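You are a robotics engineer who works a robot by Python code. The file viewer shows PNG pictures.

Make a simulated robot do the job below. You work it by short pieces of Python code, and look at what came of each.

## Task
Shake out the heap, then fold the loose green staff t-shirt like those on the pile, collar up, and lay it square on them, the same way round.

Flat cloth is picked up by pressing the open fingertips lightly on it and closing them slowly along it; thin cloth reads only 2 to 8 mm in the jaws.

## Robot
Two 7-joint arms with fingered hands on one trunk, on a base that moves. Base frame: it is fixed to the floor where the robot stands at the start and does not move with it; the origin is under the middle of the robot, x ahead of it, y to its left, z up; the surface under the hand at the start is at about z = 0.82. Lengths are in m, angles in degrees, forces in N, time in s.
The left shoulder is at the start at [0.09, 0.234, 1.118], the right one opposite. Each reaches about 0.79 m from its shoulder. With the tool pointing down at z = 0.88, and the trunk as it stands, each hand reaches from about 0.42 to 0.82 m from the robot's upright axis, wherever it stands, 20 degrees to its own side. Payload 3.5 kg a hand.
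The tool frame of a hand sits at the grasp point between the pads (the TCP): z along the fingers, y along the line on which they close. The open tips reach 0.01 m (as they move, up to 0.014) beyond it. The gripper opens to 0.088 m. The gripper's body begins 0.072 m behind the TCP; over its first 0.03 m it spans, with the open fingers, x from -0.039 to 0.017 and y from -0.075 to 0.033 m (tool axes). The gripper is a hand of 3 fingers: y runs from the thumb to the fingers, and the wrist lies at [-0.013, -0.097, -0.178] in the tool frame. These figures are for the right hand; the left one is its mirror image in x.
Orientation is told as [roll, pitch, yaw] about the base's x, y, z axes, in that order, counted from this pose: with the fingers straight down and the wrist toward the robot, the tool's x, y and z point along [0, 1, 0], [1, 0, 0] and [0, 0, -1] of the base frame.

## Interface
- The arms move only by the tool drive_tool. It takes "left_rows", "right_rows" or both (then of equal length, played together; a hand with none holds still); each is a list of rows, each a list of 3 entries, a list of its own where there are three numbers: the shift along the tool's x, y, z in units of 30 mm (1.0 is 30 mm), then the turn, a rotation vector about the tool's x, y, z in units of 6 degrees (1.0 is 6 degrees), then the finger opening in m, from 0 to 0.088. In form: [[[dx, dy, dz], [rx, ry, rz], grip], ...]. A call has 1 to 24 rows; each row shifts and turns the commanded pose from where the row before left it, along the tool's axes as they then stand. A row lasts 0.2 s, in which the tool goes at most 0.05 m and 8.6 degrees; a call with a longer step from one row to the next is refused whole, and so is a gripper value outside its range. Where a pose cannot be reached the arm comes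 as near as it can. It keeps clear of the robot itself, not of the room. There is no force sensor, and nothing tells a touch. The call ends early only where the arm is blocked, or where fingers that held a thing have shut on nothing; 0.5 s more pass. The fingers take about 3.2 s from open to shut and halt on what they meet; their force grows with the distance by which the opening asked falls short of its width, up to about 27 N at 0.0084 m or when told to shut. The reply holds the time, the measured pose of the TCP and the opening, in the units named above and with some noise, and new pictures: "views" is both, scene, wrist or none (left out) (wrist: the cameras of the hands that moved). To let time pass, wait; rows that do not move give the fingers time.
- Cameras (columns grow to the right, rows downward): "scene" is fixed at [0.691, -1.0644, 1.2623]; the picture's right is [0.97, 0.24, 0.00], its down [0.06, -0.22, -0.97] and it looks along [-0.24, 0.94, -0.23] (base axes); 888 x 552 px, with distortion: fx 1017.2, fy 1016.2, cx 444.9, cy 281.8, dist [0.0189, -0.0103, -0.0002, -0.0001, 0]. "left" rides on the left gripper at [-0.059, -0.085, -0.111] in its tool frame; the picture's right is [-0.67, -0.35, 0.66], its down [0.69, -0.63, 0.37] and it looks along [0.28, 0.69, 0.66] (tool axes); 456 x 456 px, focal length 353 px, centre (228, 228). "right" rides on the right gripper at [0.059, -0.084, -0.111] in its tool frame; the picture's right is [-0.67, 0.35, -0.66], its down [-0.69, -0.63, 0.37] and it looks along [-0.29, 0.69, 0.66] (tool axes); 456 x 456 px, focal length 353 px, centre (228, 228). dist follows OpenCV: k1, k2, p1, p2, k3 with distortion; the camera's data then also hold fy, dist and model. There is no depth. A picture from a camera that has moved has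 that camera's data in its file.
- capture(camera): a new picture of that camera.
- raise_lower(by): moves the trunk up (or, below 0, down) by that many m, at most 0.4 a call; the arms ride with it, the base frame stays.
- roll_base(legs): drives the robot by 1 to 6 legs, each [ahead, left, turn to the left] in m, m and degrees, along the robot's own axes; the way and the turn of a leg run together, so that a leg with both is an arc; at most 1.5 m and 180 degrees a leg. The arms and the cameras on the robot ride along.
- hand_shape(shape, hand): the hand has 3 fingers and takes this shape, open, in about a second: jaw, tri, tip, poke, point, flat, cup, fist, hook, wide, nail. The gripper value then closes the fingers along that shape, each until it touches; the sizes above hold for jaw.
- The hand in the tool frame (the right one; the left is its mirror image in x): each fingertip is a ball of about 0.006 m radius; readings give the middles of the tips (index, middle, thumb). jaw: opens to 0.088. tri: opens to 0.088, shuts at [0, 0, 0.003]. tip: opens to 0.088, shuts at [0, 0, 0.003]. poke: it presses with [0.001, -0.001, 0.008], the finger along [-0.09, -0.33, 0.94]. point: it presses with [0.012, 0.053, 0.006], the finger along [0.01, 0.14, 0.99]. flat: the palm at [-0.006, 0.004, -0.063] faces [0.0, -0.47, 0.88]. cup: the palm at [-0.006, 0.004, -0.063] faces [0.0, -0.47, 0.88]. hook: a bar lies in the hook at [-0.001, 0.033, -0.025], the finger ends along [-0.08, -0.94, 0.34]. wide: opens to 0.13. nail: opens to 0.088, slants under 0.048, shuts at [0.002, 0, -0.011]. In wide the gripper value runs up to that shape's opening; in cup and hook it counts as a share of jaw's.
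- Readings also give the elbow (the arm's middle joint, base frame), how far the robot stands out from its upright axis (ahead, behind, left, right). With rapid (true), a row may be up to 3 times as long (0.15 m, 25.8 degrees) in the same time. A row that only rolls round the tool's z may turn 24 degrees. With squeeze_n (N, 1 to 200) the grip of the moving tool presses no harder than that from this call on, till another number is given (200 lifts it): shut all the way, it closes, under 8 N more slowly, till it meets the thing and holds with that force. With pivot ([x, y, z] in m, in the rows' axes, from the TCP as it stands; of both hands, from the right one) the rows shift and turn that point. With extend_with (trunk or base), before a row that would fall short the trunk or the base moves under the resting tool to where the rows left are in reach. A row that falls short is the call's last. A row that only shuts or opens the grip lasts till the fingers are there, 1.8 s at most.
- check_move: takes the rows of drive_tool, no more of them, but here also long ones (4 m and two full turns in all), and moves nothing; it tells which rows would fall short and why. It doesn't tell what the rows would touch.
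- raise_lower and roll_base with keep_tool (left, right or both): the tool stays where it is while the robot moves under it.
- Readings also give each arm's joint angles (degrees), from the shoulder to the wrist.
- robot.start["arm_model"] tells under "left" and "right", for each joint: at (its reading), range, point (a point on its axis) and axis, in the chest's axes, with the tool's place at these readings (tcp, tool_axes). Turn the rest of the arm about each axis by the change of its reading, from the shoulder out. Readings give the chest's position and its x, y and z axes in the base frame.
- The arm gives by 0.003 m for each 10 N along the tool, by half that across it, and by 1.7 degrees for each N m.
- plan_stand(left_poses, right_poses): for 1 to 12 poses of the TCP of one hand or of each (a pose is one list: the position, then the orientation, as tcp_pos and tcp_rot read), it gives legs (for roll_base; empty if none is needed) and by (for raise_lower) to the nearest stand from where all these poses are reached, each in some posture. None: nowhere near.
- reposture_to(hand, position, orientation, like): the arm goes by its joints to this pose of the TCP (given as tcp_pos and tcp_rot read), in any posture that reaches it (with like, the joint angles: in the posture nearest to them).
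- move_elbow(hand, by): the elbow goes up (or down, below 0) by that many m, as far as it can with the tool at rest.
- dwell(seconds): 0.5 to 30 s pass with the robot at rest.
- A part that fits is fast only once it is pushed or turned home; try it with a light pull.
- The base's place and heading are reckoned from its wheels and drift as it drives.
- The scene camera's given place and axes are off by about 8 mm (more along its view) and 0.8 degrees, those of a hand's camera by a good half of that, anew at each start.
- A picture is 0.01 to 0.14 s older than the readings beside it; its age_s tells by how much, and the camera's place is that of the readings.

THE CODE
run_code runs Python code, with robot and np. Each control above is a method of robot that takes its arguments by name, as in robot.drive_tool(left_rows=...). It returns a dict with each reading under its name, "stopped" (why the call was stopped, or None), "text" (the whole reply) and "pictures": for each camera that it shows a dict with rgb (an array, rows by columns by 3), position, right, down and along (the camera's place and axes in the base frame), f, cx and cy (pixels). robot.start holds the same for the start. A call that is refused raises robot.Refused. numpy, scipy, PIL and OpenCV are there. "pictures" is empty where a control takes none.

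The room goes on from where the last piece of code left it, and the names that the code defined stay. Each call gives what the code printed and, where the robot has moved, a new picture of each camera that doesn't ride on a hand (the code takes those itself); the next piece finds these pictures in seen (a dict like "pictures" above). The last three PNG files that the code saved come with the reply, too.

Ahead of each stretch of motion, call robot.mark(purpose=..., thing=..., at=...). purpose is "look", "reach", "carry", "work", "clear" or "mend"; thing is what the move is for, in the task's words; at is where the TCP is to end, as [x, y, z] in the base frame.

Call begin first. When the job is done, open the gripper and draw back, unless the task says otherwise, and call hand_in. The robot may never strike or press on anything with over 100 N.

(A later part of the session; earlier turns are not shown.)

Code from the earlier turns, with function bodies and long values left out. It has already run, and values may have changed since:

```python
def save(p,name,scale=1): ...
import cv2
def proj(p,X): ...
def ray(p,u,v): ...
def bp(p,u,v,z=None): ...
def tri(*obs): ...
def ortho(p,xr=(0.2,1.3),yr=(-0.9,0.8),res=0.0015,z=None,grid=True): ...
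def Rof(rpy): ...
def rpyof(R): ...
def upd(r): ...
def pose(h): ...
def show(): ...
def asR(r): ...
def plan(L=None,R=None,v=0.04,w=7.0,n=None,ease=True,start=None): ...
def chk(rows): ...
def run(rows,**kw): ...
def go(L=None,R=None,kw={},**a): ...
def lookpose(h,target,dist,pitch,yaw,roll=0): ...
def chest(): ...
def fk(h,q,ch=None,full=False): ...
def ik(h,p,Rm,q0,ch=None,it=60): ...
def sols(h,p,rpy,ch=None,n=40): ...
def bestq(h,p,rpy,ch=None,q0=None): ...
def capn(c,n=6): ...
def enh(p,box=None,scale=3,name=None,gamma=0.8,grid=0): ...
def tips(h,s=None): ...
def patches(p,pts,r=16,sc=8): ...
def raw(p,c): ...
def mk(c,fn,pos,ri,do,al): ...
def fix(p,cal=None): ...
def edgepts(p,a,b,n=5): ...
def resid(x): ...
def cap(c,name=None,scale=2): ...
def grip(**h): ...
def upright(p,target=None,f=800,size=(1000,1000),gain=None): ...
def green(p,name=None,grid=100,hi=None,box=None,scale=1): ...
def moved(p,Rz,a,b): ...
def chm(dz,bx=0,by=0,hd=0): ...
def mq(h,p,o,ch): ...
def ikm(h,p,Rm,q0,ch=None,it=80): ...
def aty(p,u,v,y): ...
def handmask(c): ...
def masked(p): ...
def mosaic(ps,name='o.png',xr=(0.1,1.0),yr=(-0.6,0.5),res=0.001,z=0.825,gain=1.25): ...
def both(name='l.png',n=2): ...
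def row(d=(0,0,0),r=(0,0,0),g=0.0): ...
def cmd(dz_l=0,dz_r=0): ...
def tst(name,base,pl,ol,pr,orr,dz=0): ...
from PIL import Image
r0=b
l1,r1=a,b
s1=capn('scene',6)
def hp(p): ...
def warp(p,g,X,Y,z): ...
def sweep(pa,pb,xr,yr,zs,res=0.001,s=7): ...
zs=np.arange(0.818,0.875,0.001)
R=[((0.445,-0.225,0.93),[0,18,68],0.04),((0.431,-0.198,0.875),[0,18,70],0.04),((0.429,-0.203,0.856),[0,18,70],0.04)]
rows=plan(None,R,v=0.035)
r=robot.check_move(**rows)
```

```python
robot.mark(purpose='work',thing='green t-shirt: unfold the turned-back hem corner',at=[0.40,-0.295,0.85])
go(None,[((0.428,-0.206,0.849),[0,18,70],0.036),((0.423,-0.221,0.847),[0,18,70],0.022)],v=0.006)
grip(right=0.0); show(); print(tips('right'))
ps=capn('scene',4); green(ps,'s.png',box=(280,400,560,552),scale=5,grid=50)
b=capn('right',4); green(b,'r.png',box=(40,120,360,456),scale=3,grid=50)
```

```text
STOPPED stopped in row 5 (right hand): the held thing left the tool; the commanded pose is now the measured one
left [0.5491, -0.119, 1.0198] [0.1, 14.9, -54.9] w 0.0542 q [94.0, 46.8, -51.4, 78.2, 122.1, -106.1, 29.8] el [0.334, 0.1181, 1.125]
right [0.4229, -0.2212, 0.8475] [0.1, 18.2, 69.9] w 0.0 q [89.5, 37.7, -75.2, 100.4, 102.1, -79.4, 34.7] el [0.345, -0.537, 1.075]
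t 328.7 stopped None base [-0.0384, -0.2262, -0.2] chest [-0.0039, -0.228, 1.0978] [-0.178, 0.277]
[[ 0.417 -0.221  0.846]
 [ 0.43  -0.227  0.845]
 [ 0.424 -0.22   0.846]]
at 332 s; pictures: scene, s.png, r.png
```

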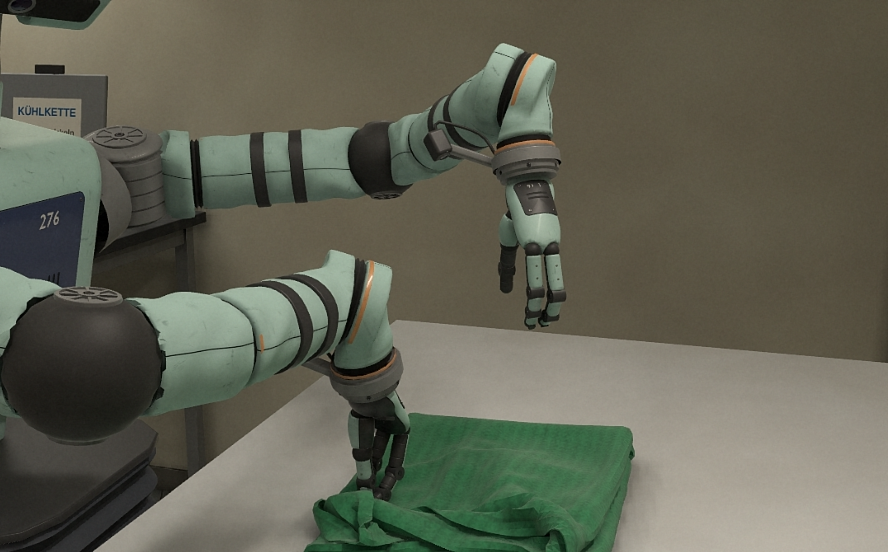

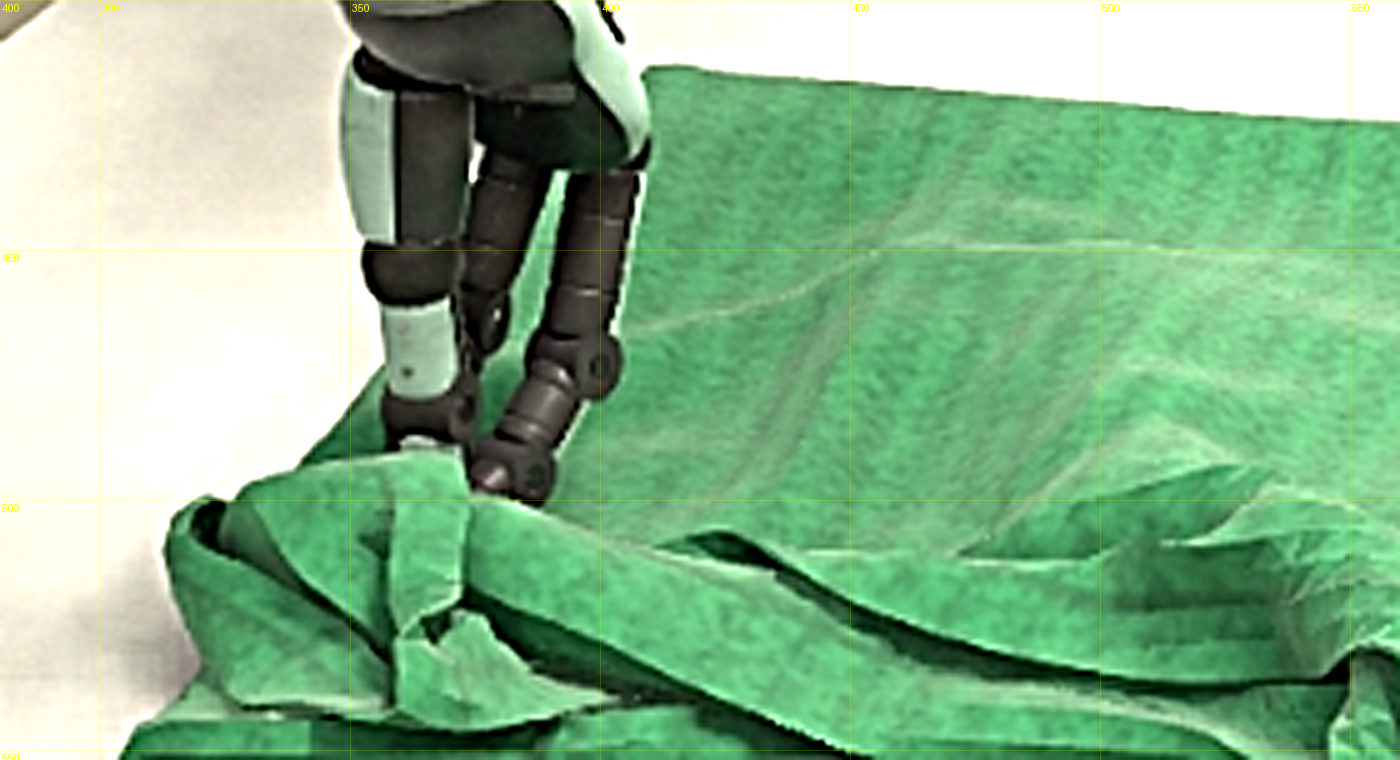

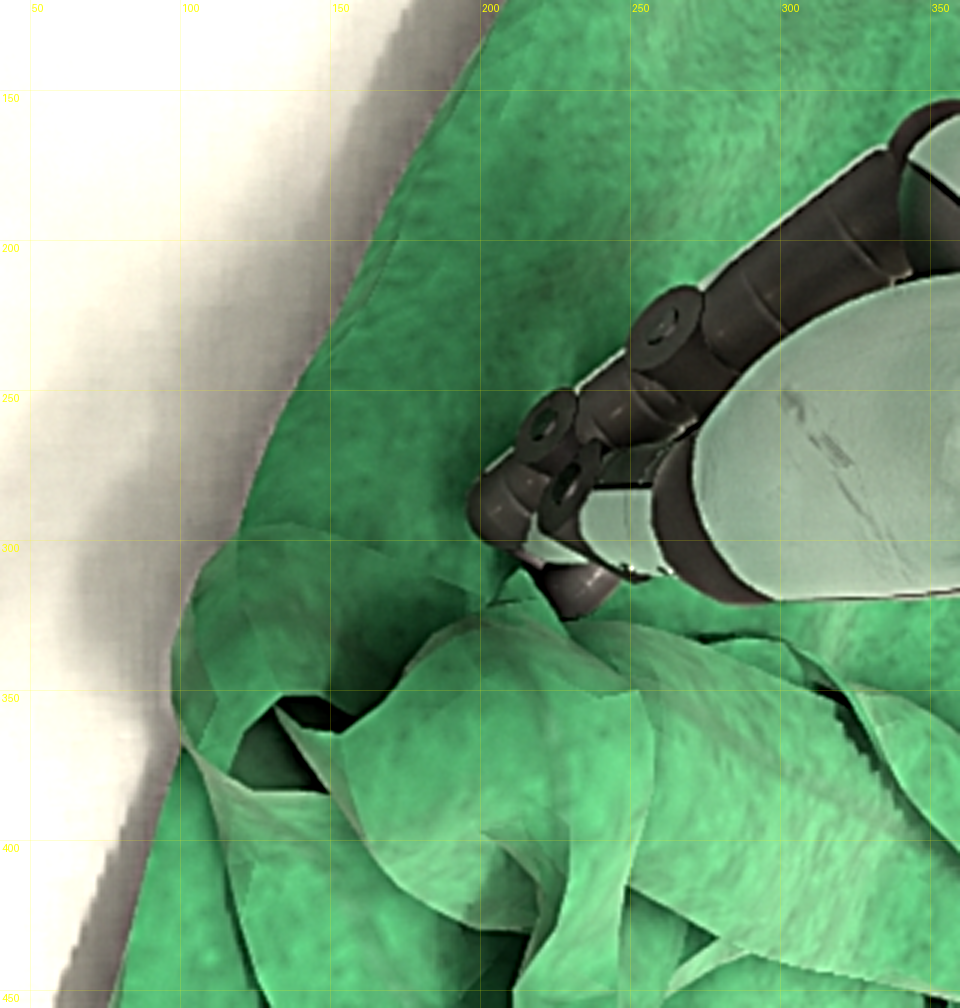

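```python
go(None,[((0.423,-0.262,0.8465),[0,18,70],0.0)],v=0.012); show(); print(tips('right'))
ps=capn('scene',4); green(ps,'s.png',box=(280,400,560,552),scale=5,grid=50)
b=capn('right',4); green(b,'r.png',box=(40,120,360,456),scale=3,grid=50)
a=capn('left',4); green(a,'l.png',box=(230,0,456,226),scale=4,grid=50)
```

```text
left [0.5491, -0.1191, 1.0198] [0.1, 14.9, -54.9] w 0.0542 q [94.0, 46.7, -51.4, 78.2, 122.1, -106.1, 29.8] el [0.334, 0.1181, 1.125]
right [0.4227, -0.2619, 0.8465] [0.0, 18.1, 69.9] w 0.0 q [87.0, 44.7, -74.3, 105.3, 102.5, -78.7, 31.8] el [0.333, -0.574, 1.075]
t 335.9 stopped None base [-0.0384, -0.2262, -0.2] chest [-0.004, -0.2282, 1.0978] [-0.178, 0.277]
[[ 0.417 -0.263  0.845]
 [ 0.43  -0.268  0.844]
 [ 0.424 -0.261  0.845]]
at 336 s; pictures: scene, s.png, r.png, l.png
```

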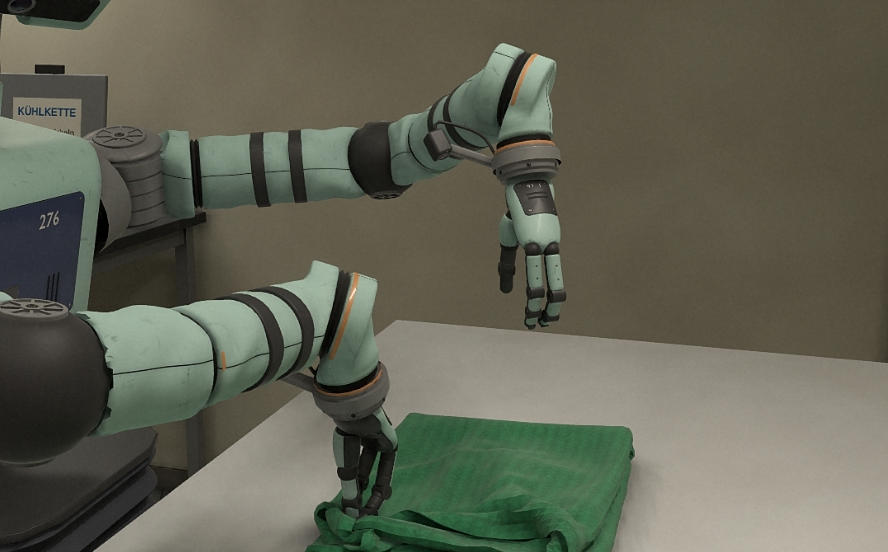

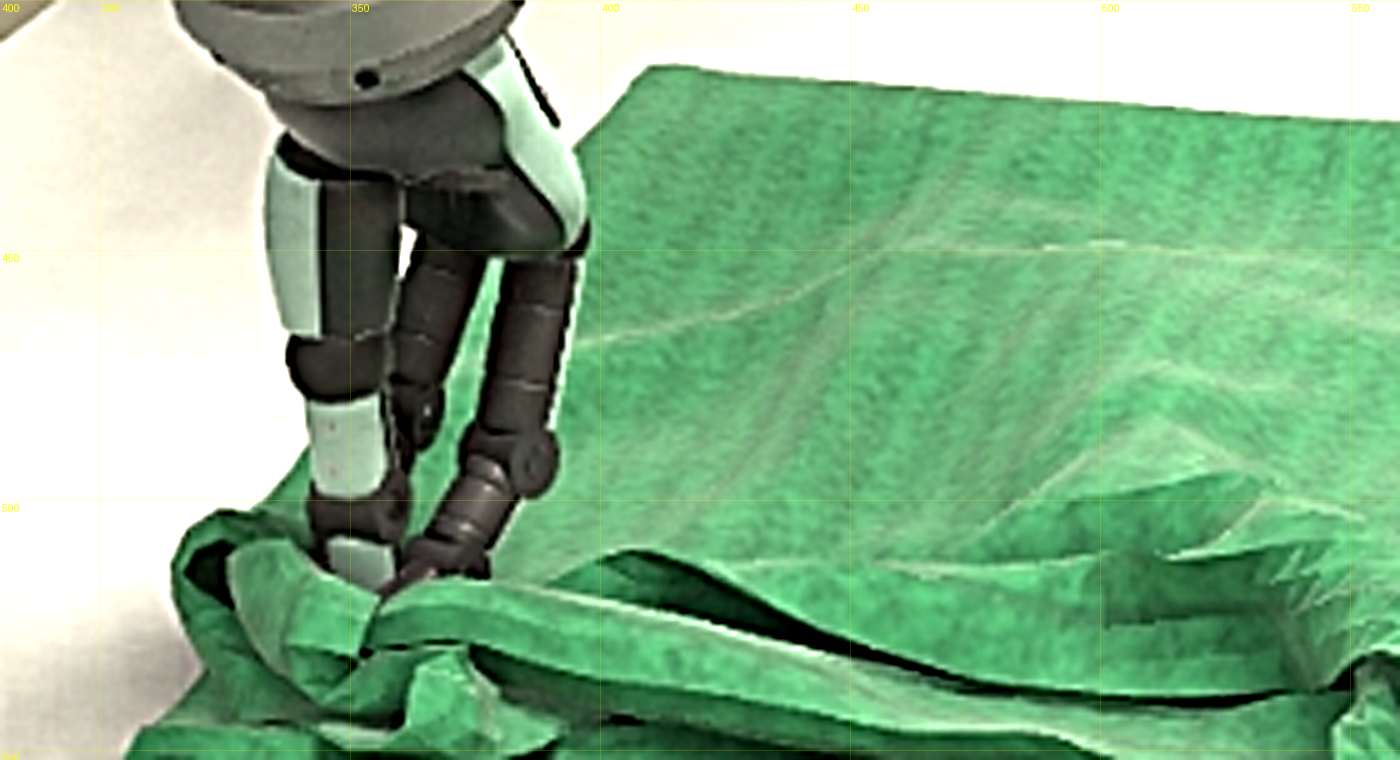

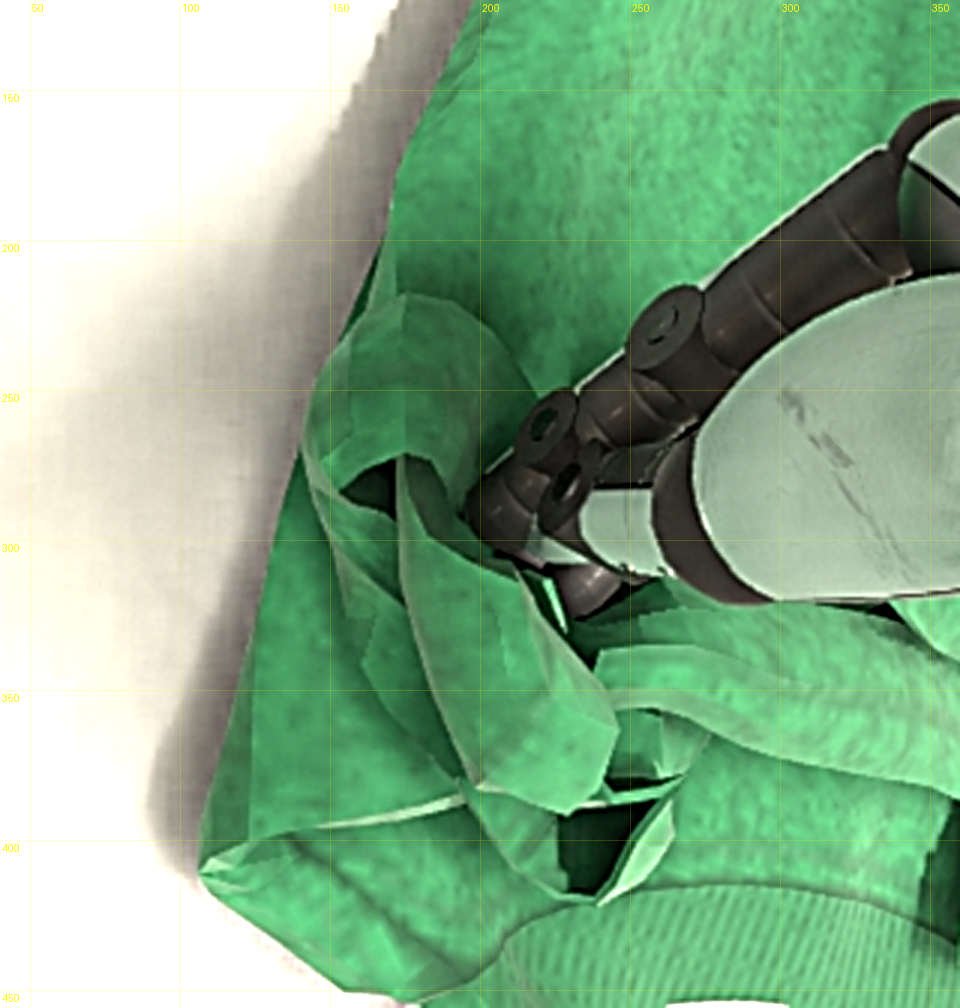

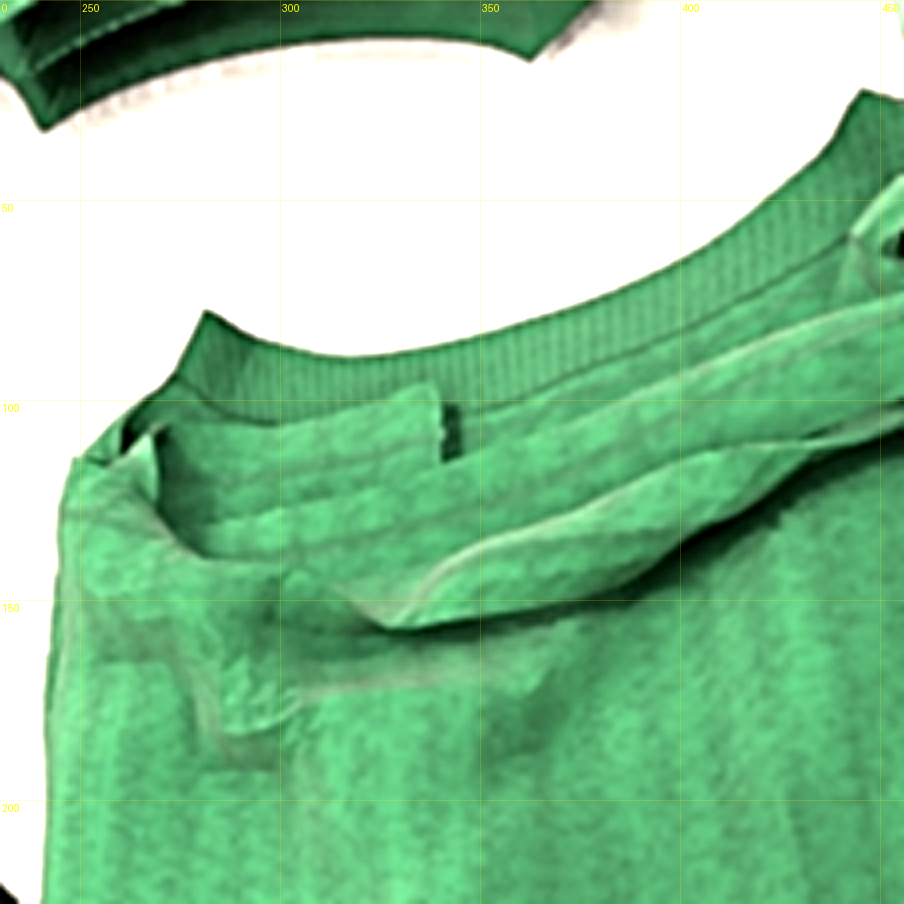

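```python
go(None,[((0.421,-0.305,0.845),[0,16,72],0.0)],v=0.012); show(); print(tips('right'))
ps=capn('scene',4); green(ps,'s.png',box=(280,400,560,552),scale=5,grid=50)
b=capn('right',4); green(b,'r.png',box=(40,120,360,456),scale=3,grid=50)
a=capn('left',4); green(a,'l.png',box=(230,0,456,226),scale=4,grid=50)
```

```text
left [0.5491, -0.1193, 1.0198] [0.1, 14.9, -54.9] w 0.0542 q [94.0, 46.7, -51.4, 78.2, 122.1, -106.1, 29.8] el [0.334, 0.118, 1.124]
right [0.4211, -0.3052, 0.845] [0.1, 15.8, 72.2] w 0.0 q [82.4, 53.0, -71.6, 110.2, 102.9, -75.7, 23.7] el [0.311, -0.618, 1.072]
t 337.3 stopped None base [-0.0384, -0.2262, -0.2] chest [-0.004, -0.2283, 1.0978] [-0.178, 0.277]
[[ 0.415 -0.307  0.844]
 [ 0.429 -0.311  0.842]
 [ 0.423 -0.304  0.843]]
at 343 s; pictures: scene, s.png, r.png, l.png
```

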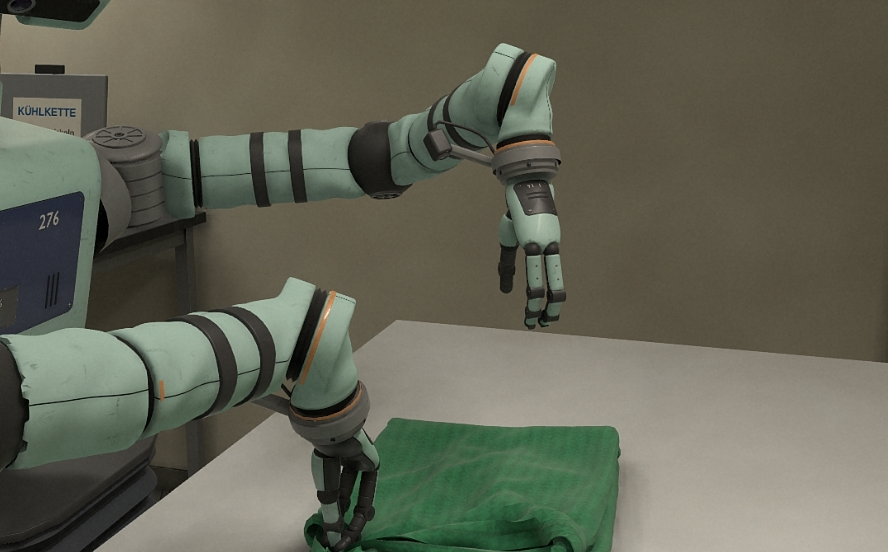

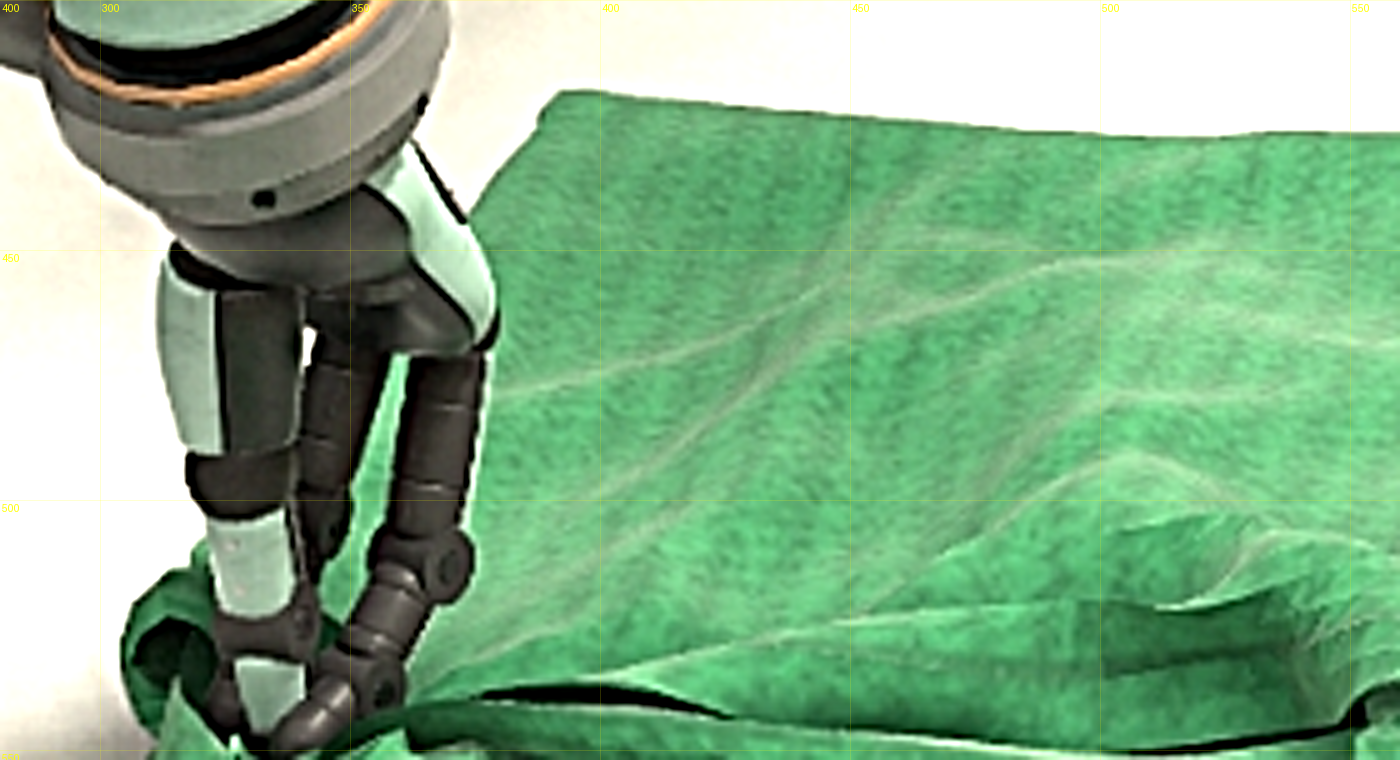

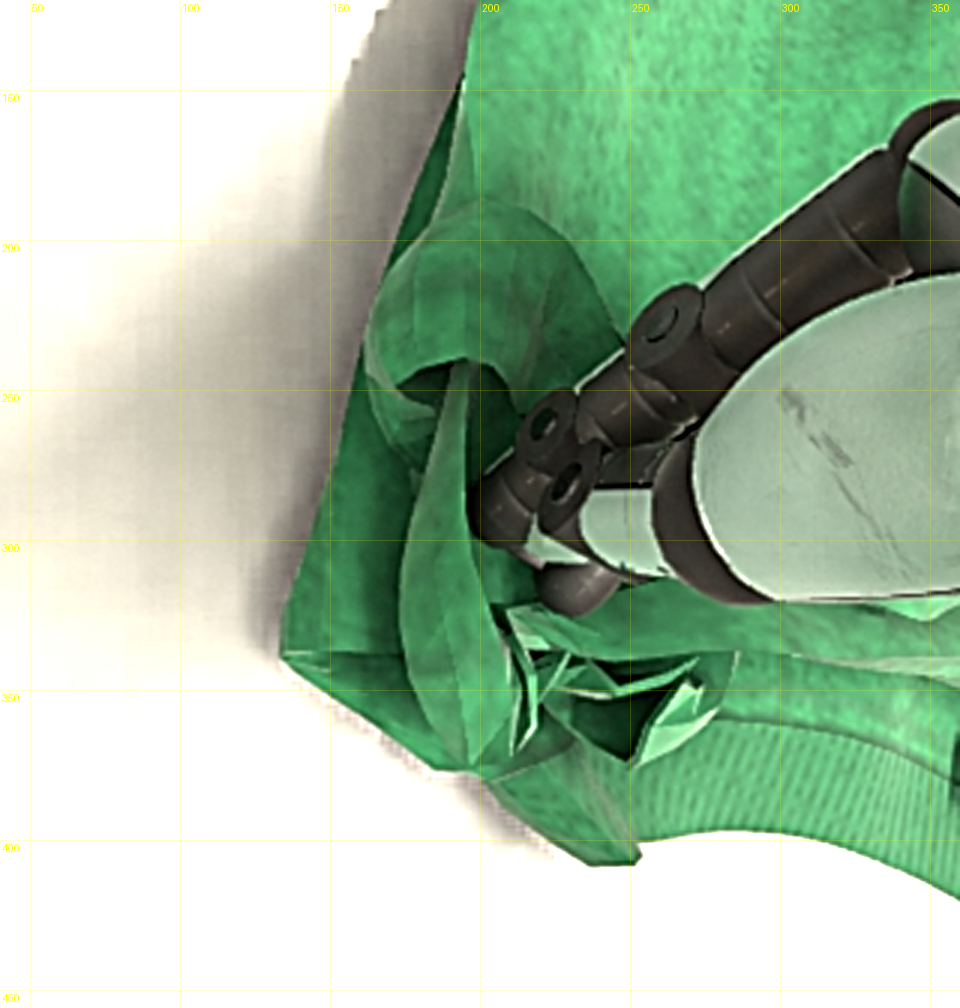

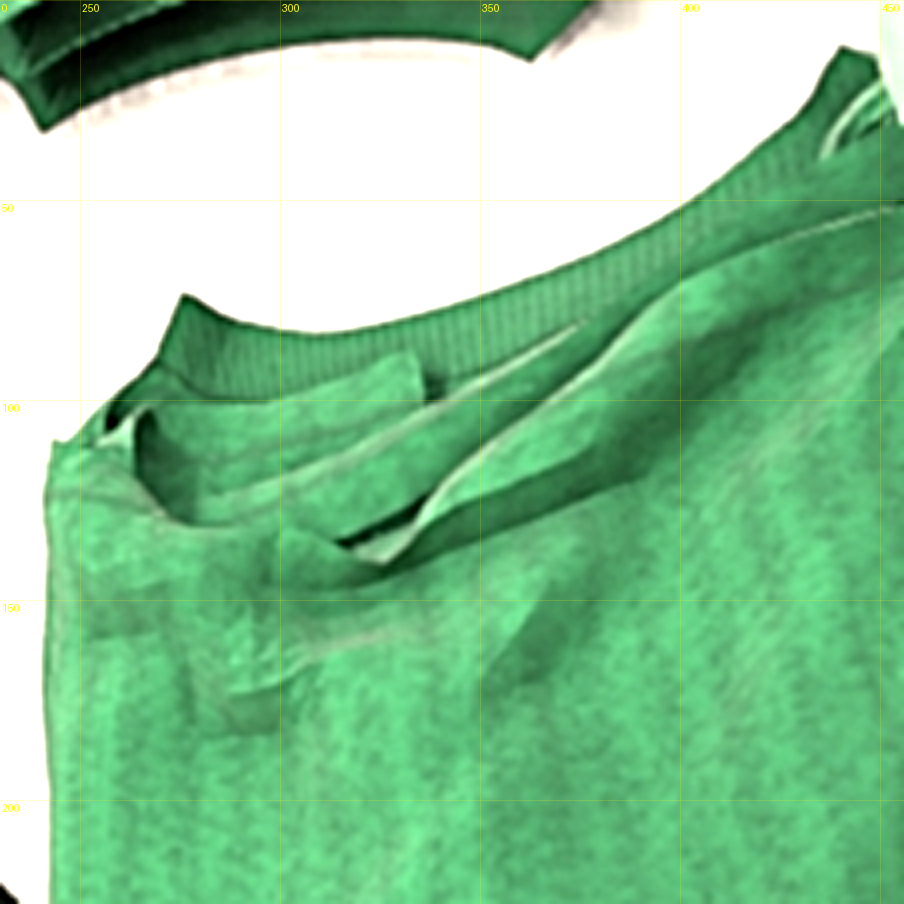

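```python
robot.mark(purpose='reach',thing='green t-shirt: both shoulder corners of the folded packet',at=[0.44,-0.33,0.94])
R=[((0.421,-0.309,0.875),[0,16,72],0.0),((0.445,-0.355,0.945),[0,14,70],0.055)]
L=[((0.57,-0.15,1.0),[0,15,-58],0.055),((0.60,-0.225,0.955),[0,12,-66],0.055)]
rows=plan(L,R,v=0.03)
r=robot.check_move(**rows); print(r['text'][:500])
if 'every row' in r['text']:
    run(rows); show()
    s2=capn('scene',4); green(s2,'s.png',box=(280,380,660,552),scale=4,grid=50)
    r2=capn('right',6); green(r2,'r.png',scale=2.4,grid=50)
    l2=capn('left',6); green(l2,'l.png',scale=2.4,grid=50)
```

```text
every row is in reach
left fingertips at the last pose, as now bent (base frame): [[0.608, -0.256, 0.944], [0.621, -0.25, 0.945], [0.586, -0.194, 0.96]]
right fingertips at the last pose, as now bent (base frame): [[0.439, -0.355, 0.943], [0.452, -0.36, 0.942], [0.446, -0.354, 0.942]]
left [0.6005, -0.2248, 0.9551] [0.1, 11.9, -65.9] w 0.0542 q [95.5, 23.2, -50.1, 49.2, 110.6, -96.3, 5.5] el [0.356, 0.001, 1.095]
right [0.4448, -0.3546, 0.9444] [-0.2, 14.2, 69.8] w 0.0544 q [89.9, 64.2, -65.8, 109.5, 120.4, -82.3, 18.7] el [0.288, -0.653, 1.13]
t 345.9 stopped None base [-0.0384, -0.2262, -0.2] chest [-0.0039, -0.2291, 1.0978] [-0.178, 0.277]
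at 346 s; pictures: scene, s.png, r.png, l.png
```

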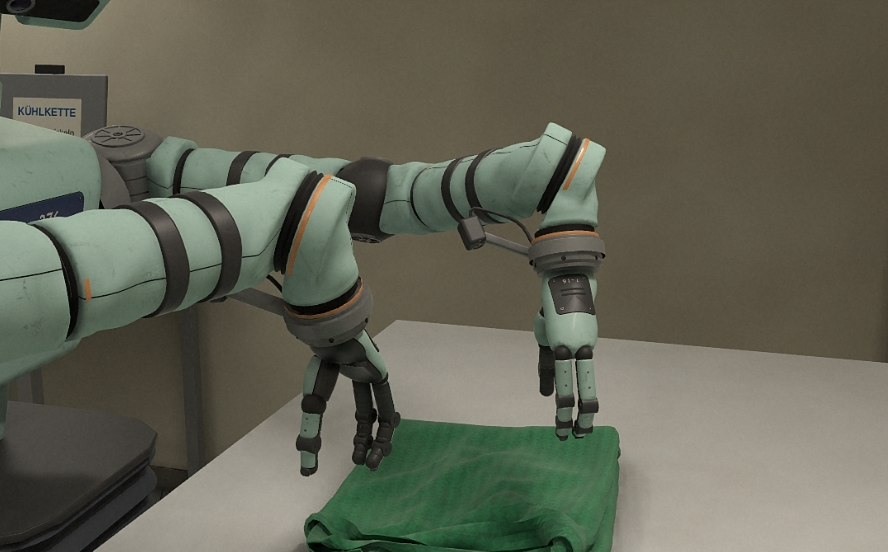

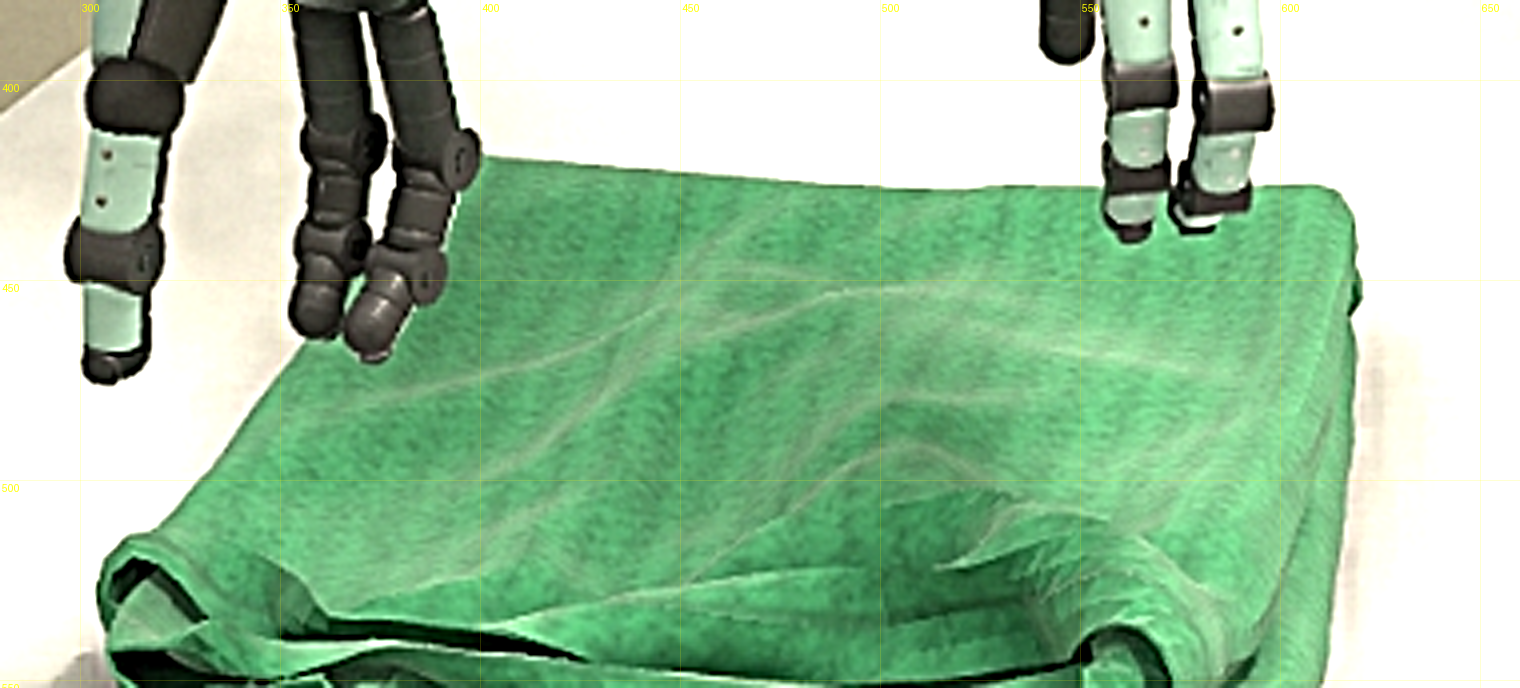

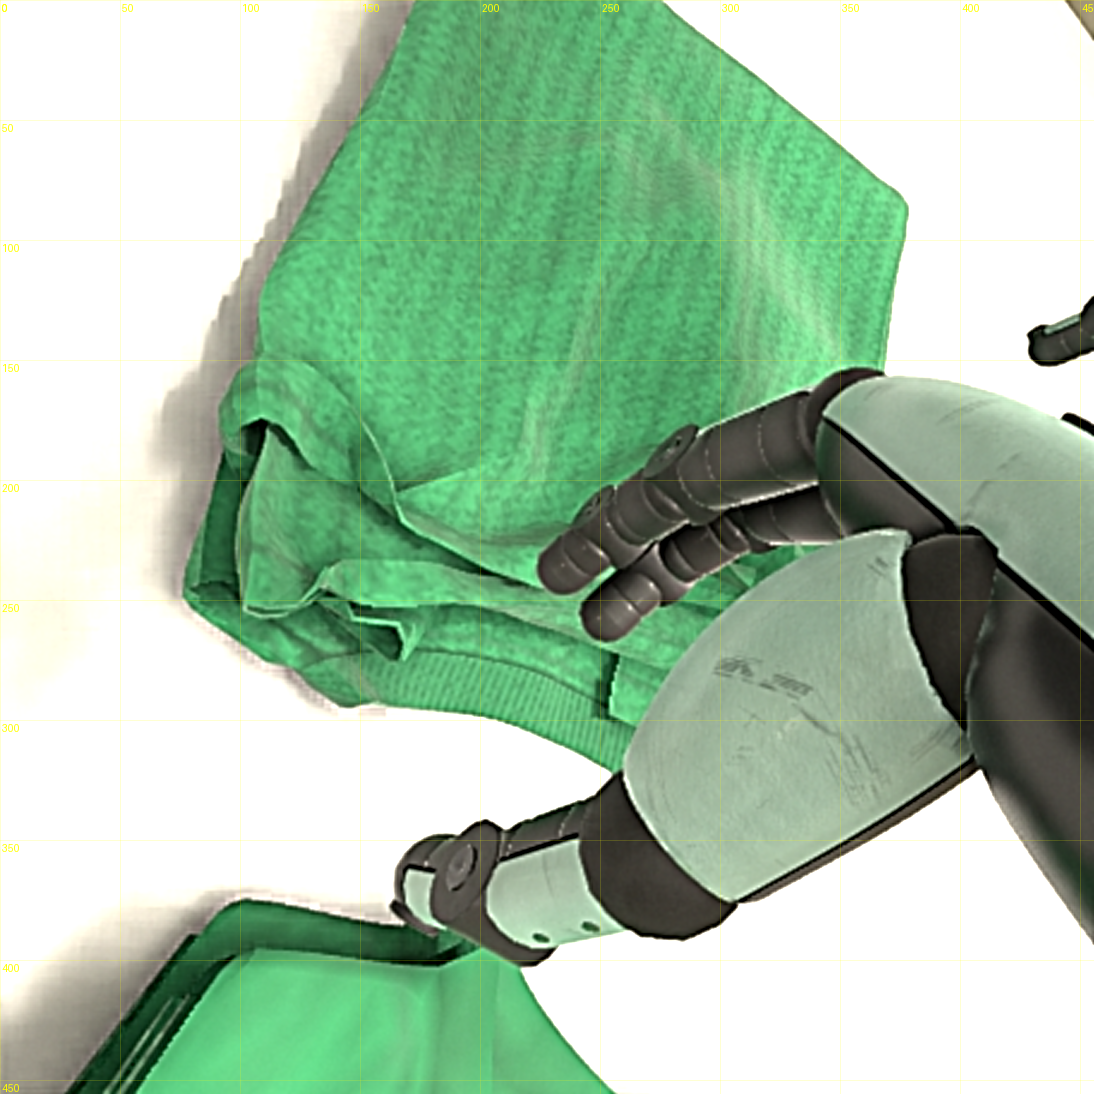

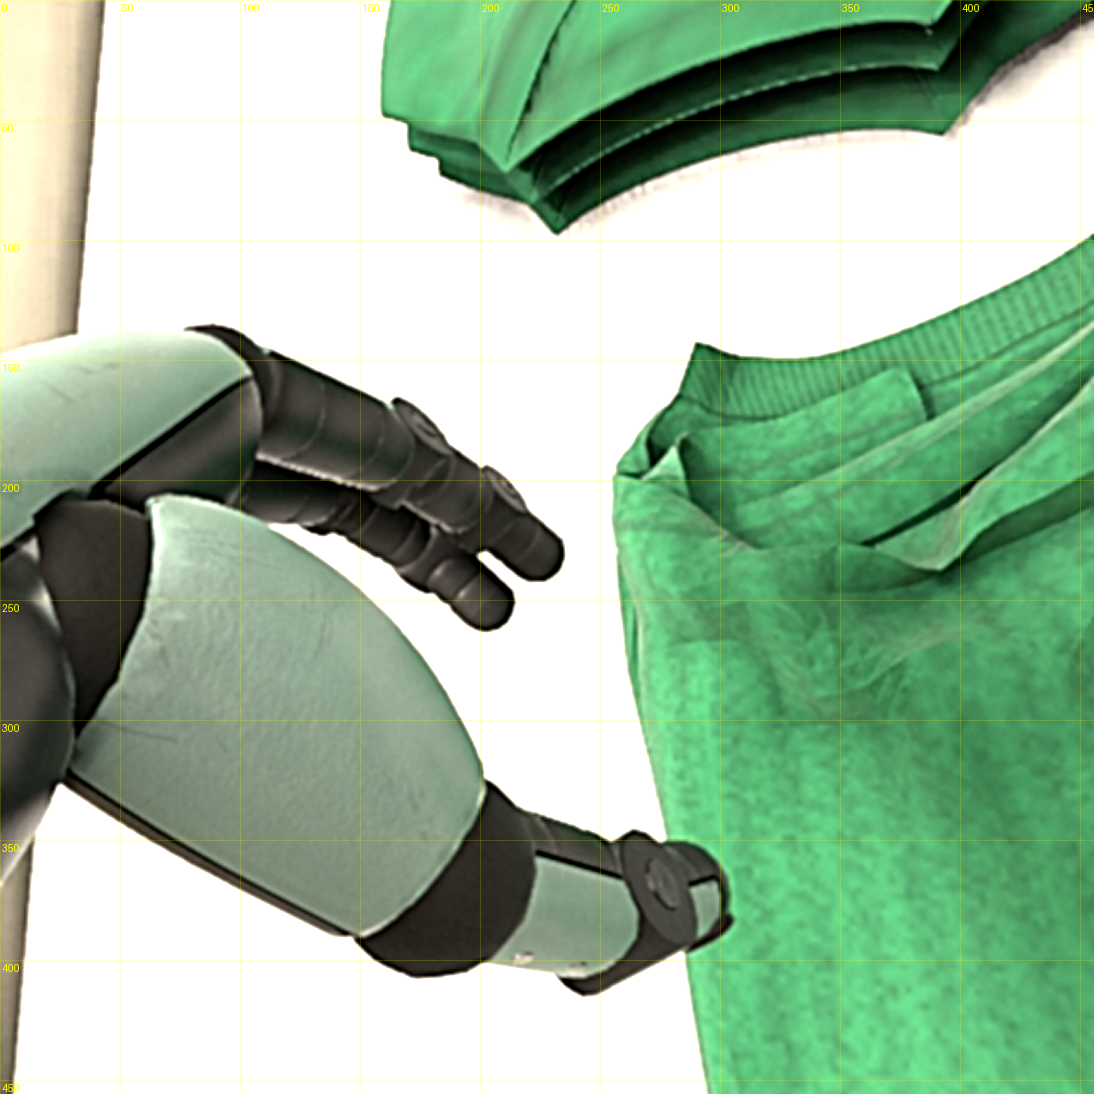

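```python
m1=mosaic([r2],'o.png',xr=(0.36,0.68),yr=(-0.38,-0.18),res=0.0003,z=0.833)
m2=mosaic([l2],'o.png',xr=(0.36,0.68),yr=(-0.38,-0.18),res=0.0003,z=0.833)
Image.fromarray(np.hstack([np.array(m1),np.array(m2)])).save('o.png')
print('near corner',bp(r2,76,247,0.827),'near neck',bp(r2,143,294,0.826),'shoulder mid',bp(r2,115,277,0.825))
print('hem corner near',bp(r2,102,253,0.845),tri((r2,108,174),(s2,315,520)))
print('far flap',tri((r2,252,297),(l2,377,154)))
print('front hem',tri((r2,166,216),(s2,361,536)))
for z in (0.83,0.84,0.85): print(z,'far neck',bp(l2,290,143,z),'far corner',bp(l2,256,194,z),'x',bp(l2,270,177,z),bp(l2,285,181,z))
print(tri((l2,290,143),(r1,222,304)))
green(l2,'l.png',box=(230,120,400,290),scale=6,grid=20)
green(r2,'r.png',box=(60,130,230,300),scale=6,grid=20)
```

```text
near corner [ 0.4   -0.332  0.827] near neck [ 0.454 -0.346  0.826] shoulder mid [ 0.431 -0.341  0.825]
hem corner near [ 0.413 -0.333  0.845] (array([ 0.398, -0.285,  0.852]), [0.001149360223575107, 0.0011493602235750195])
far flap (array([ 0.547, -0.319,  0.828]), [0.0014758633276098659, 0.0014758633276098913])
front hem (array([ 0.444, -0.293,  0.847]), [0.00017964680182141777, 0.00017964680182144265])
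0.83 far neck [ 0.604 -0.359  0.83 ] far corner [ 0.643 -0.33   0.83 ] x [ 0.628 -0.339  0.83 ] [ 0.616 -0.329  0.83 ]
0.84 far neck [ 0.601 -0.352  0.84 ] far corner [ 0.638 -0.324  0.84 ] x [ 0.624 -0.333  0.84 ] [ 0.613 -0.324  0.84 ]
0.85 far neck [ 0.598 -0.346  0.85 ] far corner [ 0.634 -0.319  0.85 ] x [ 0.62  -0.327  0.85 ] [ 0.609 -0.319  0.85 ]
(array([ 0.591, -0.342,  0.849]), [0.007463123667728073, 0.007463123667728163])
at 346 s; pictures: o.png, l.png, r.png
```

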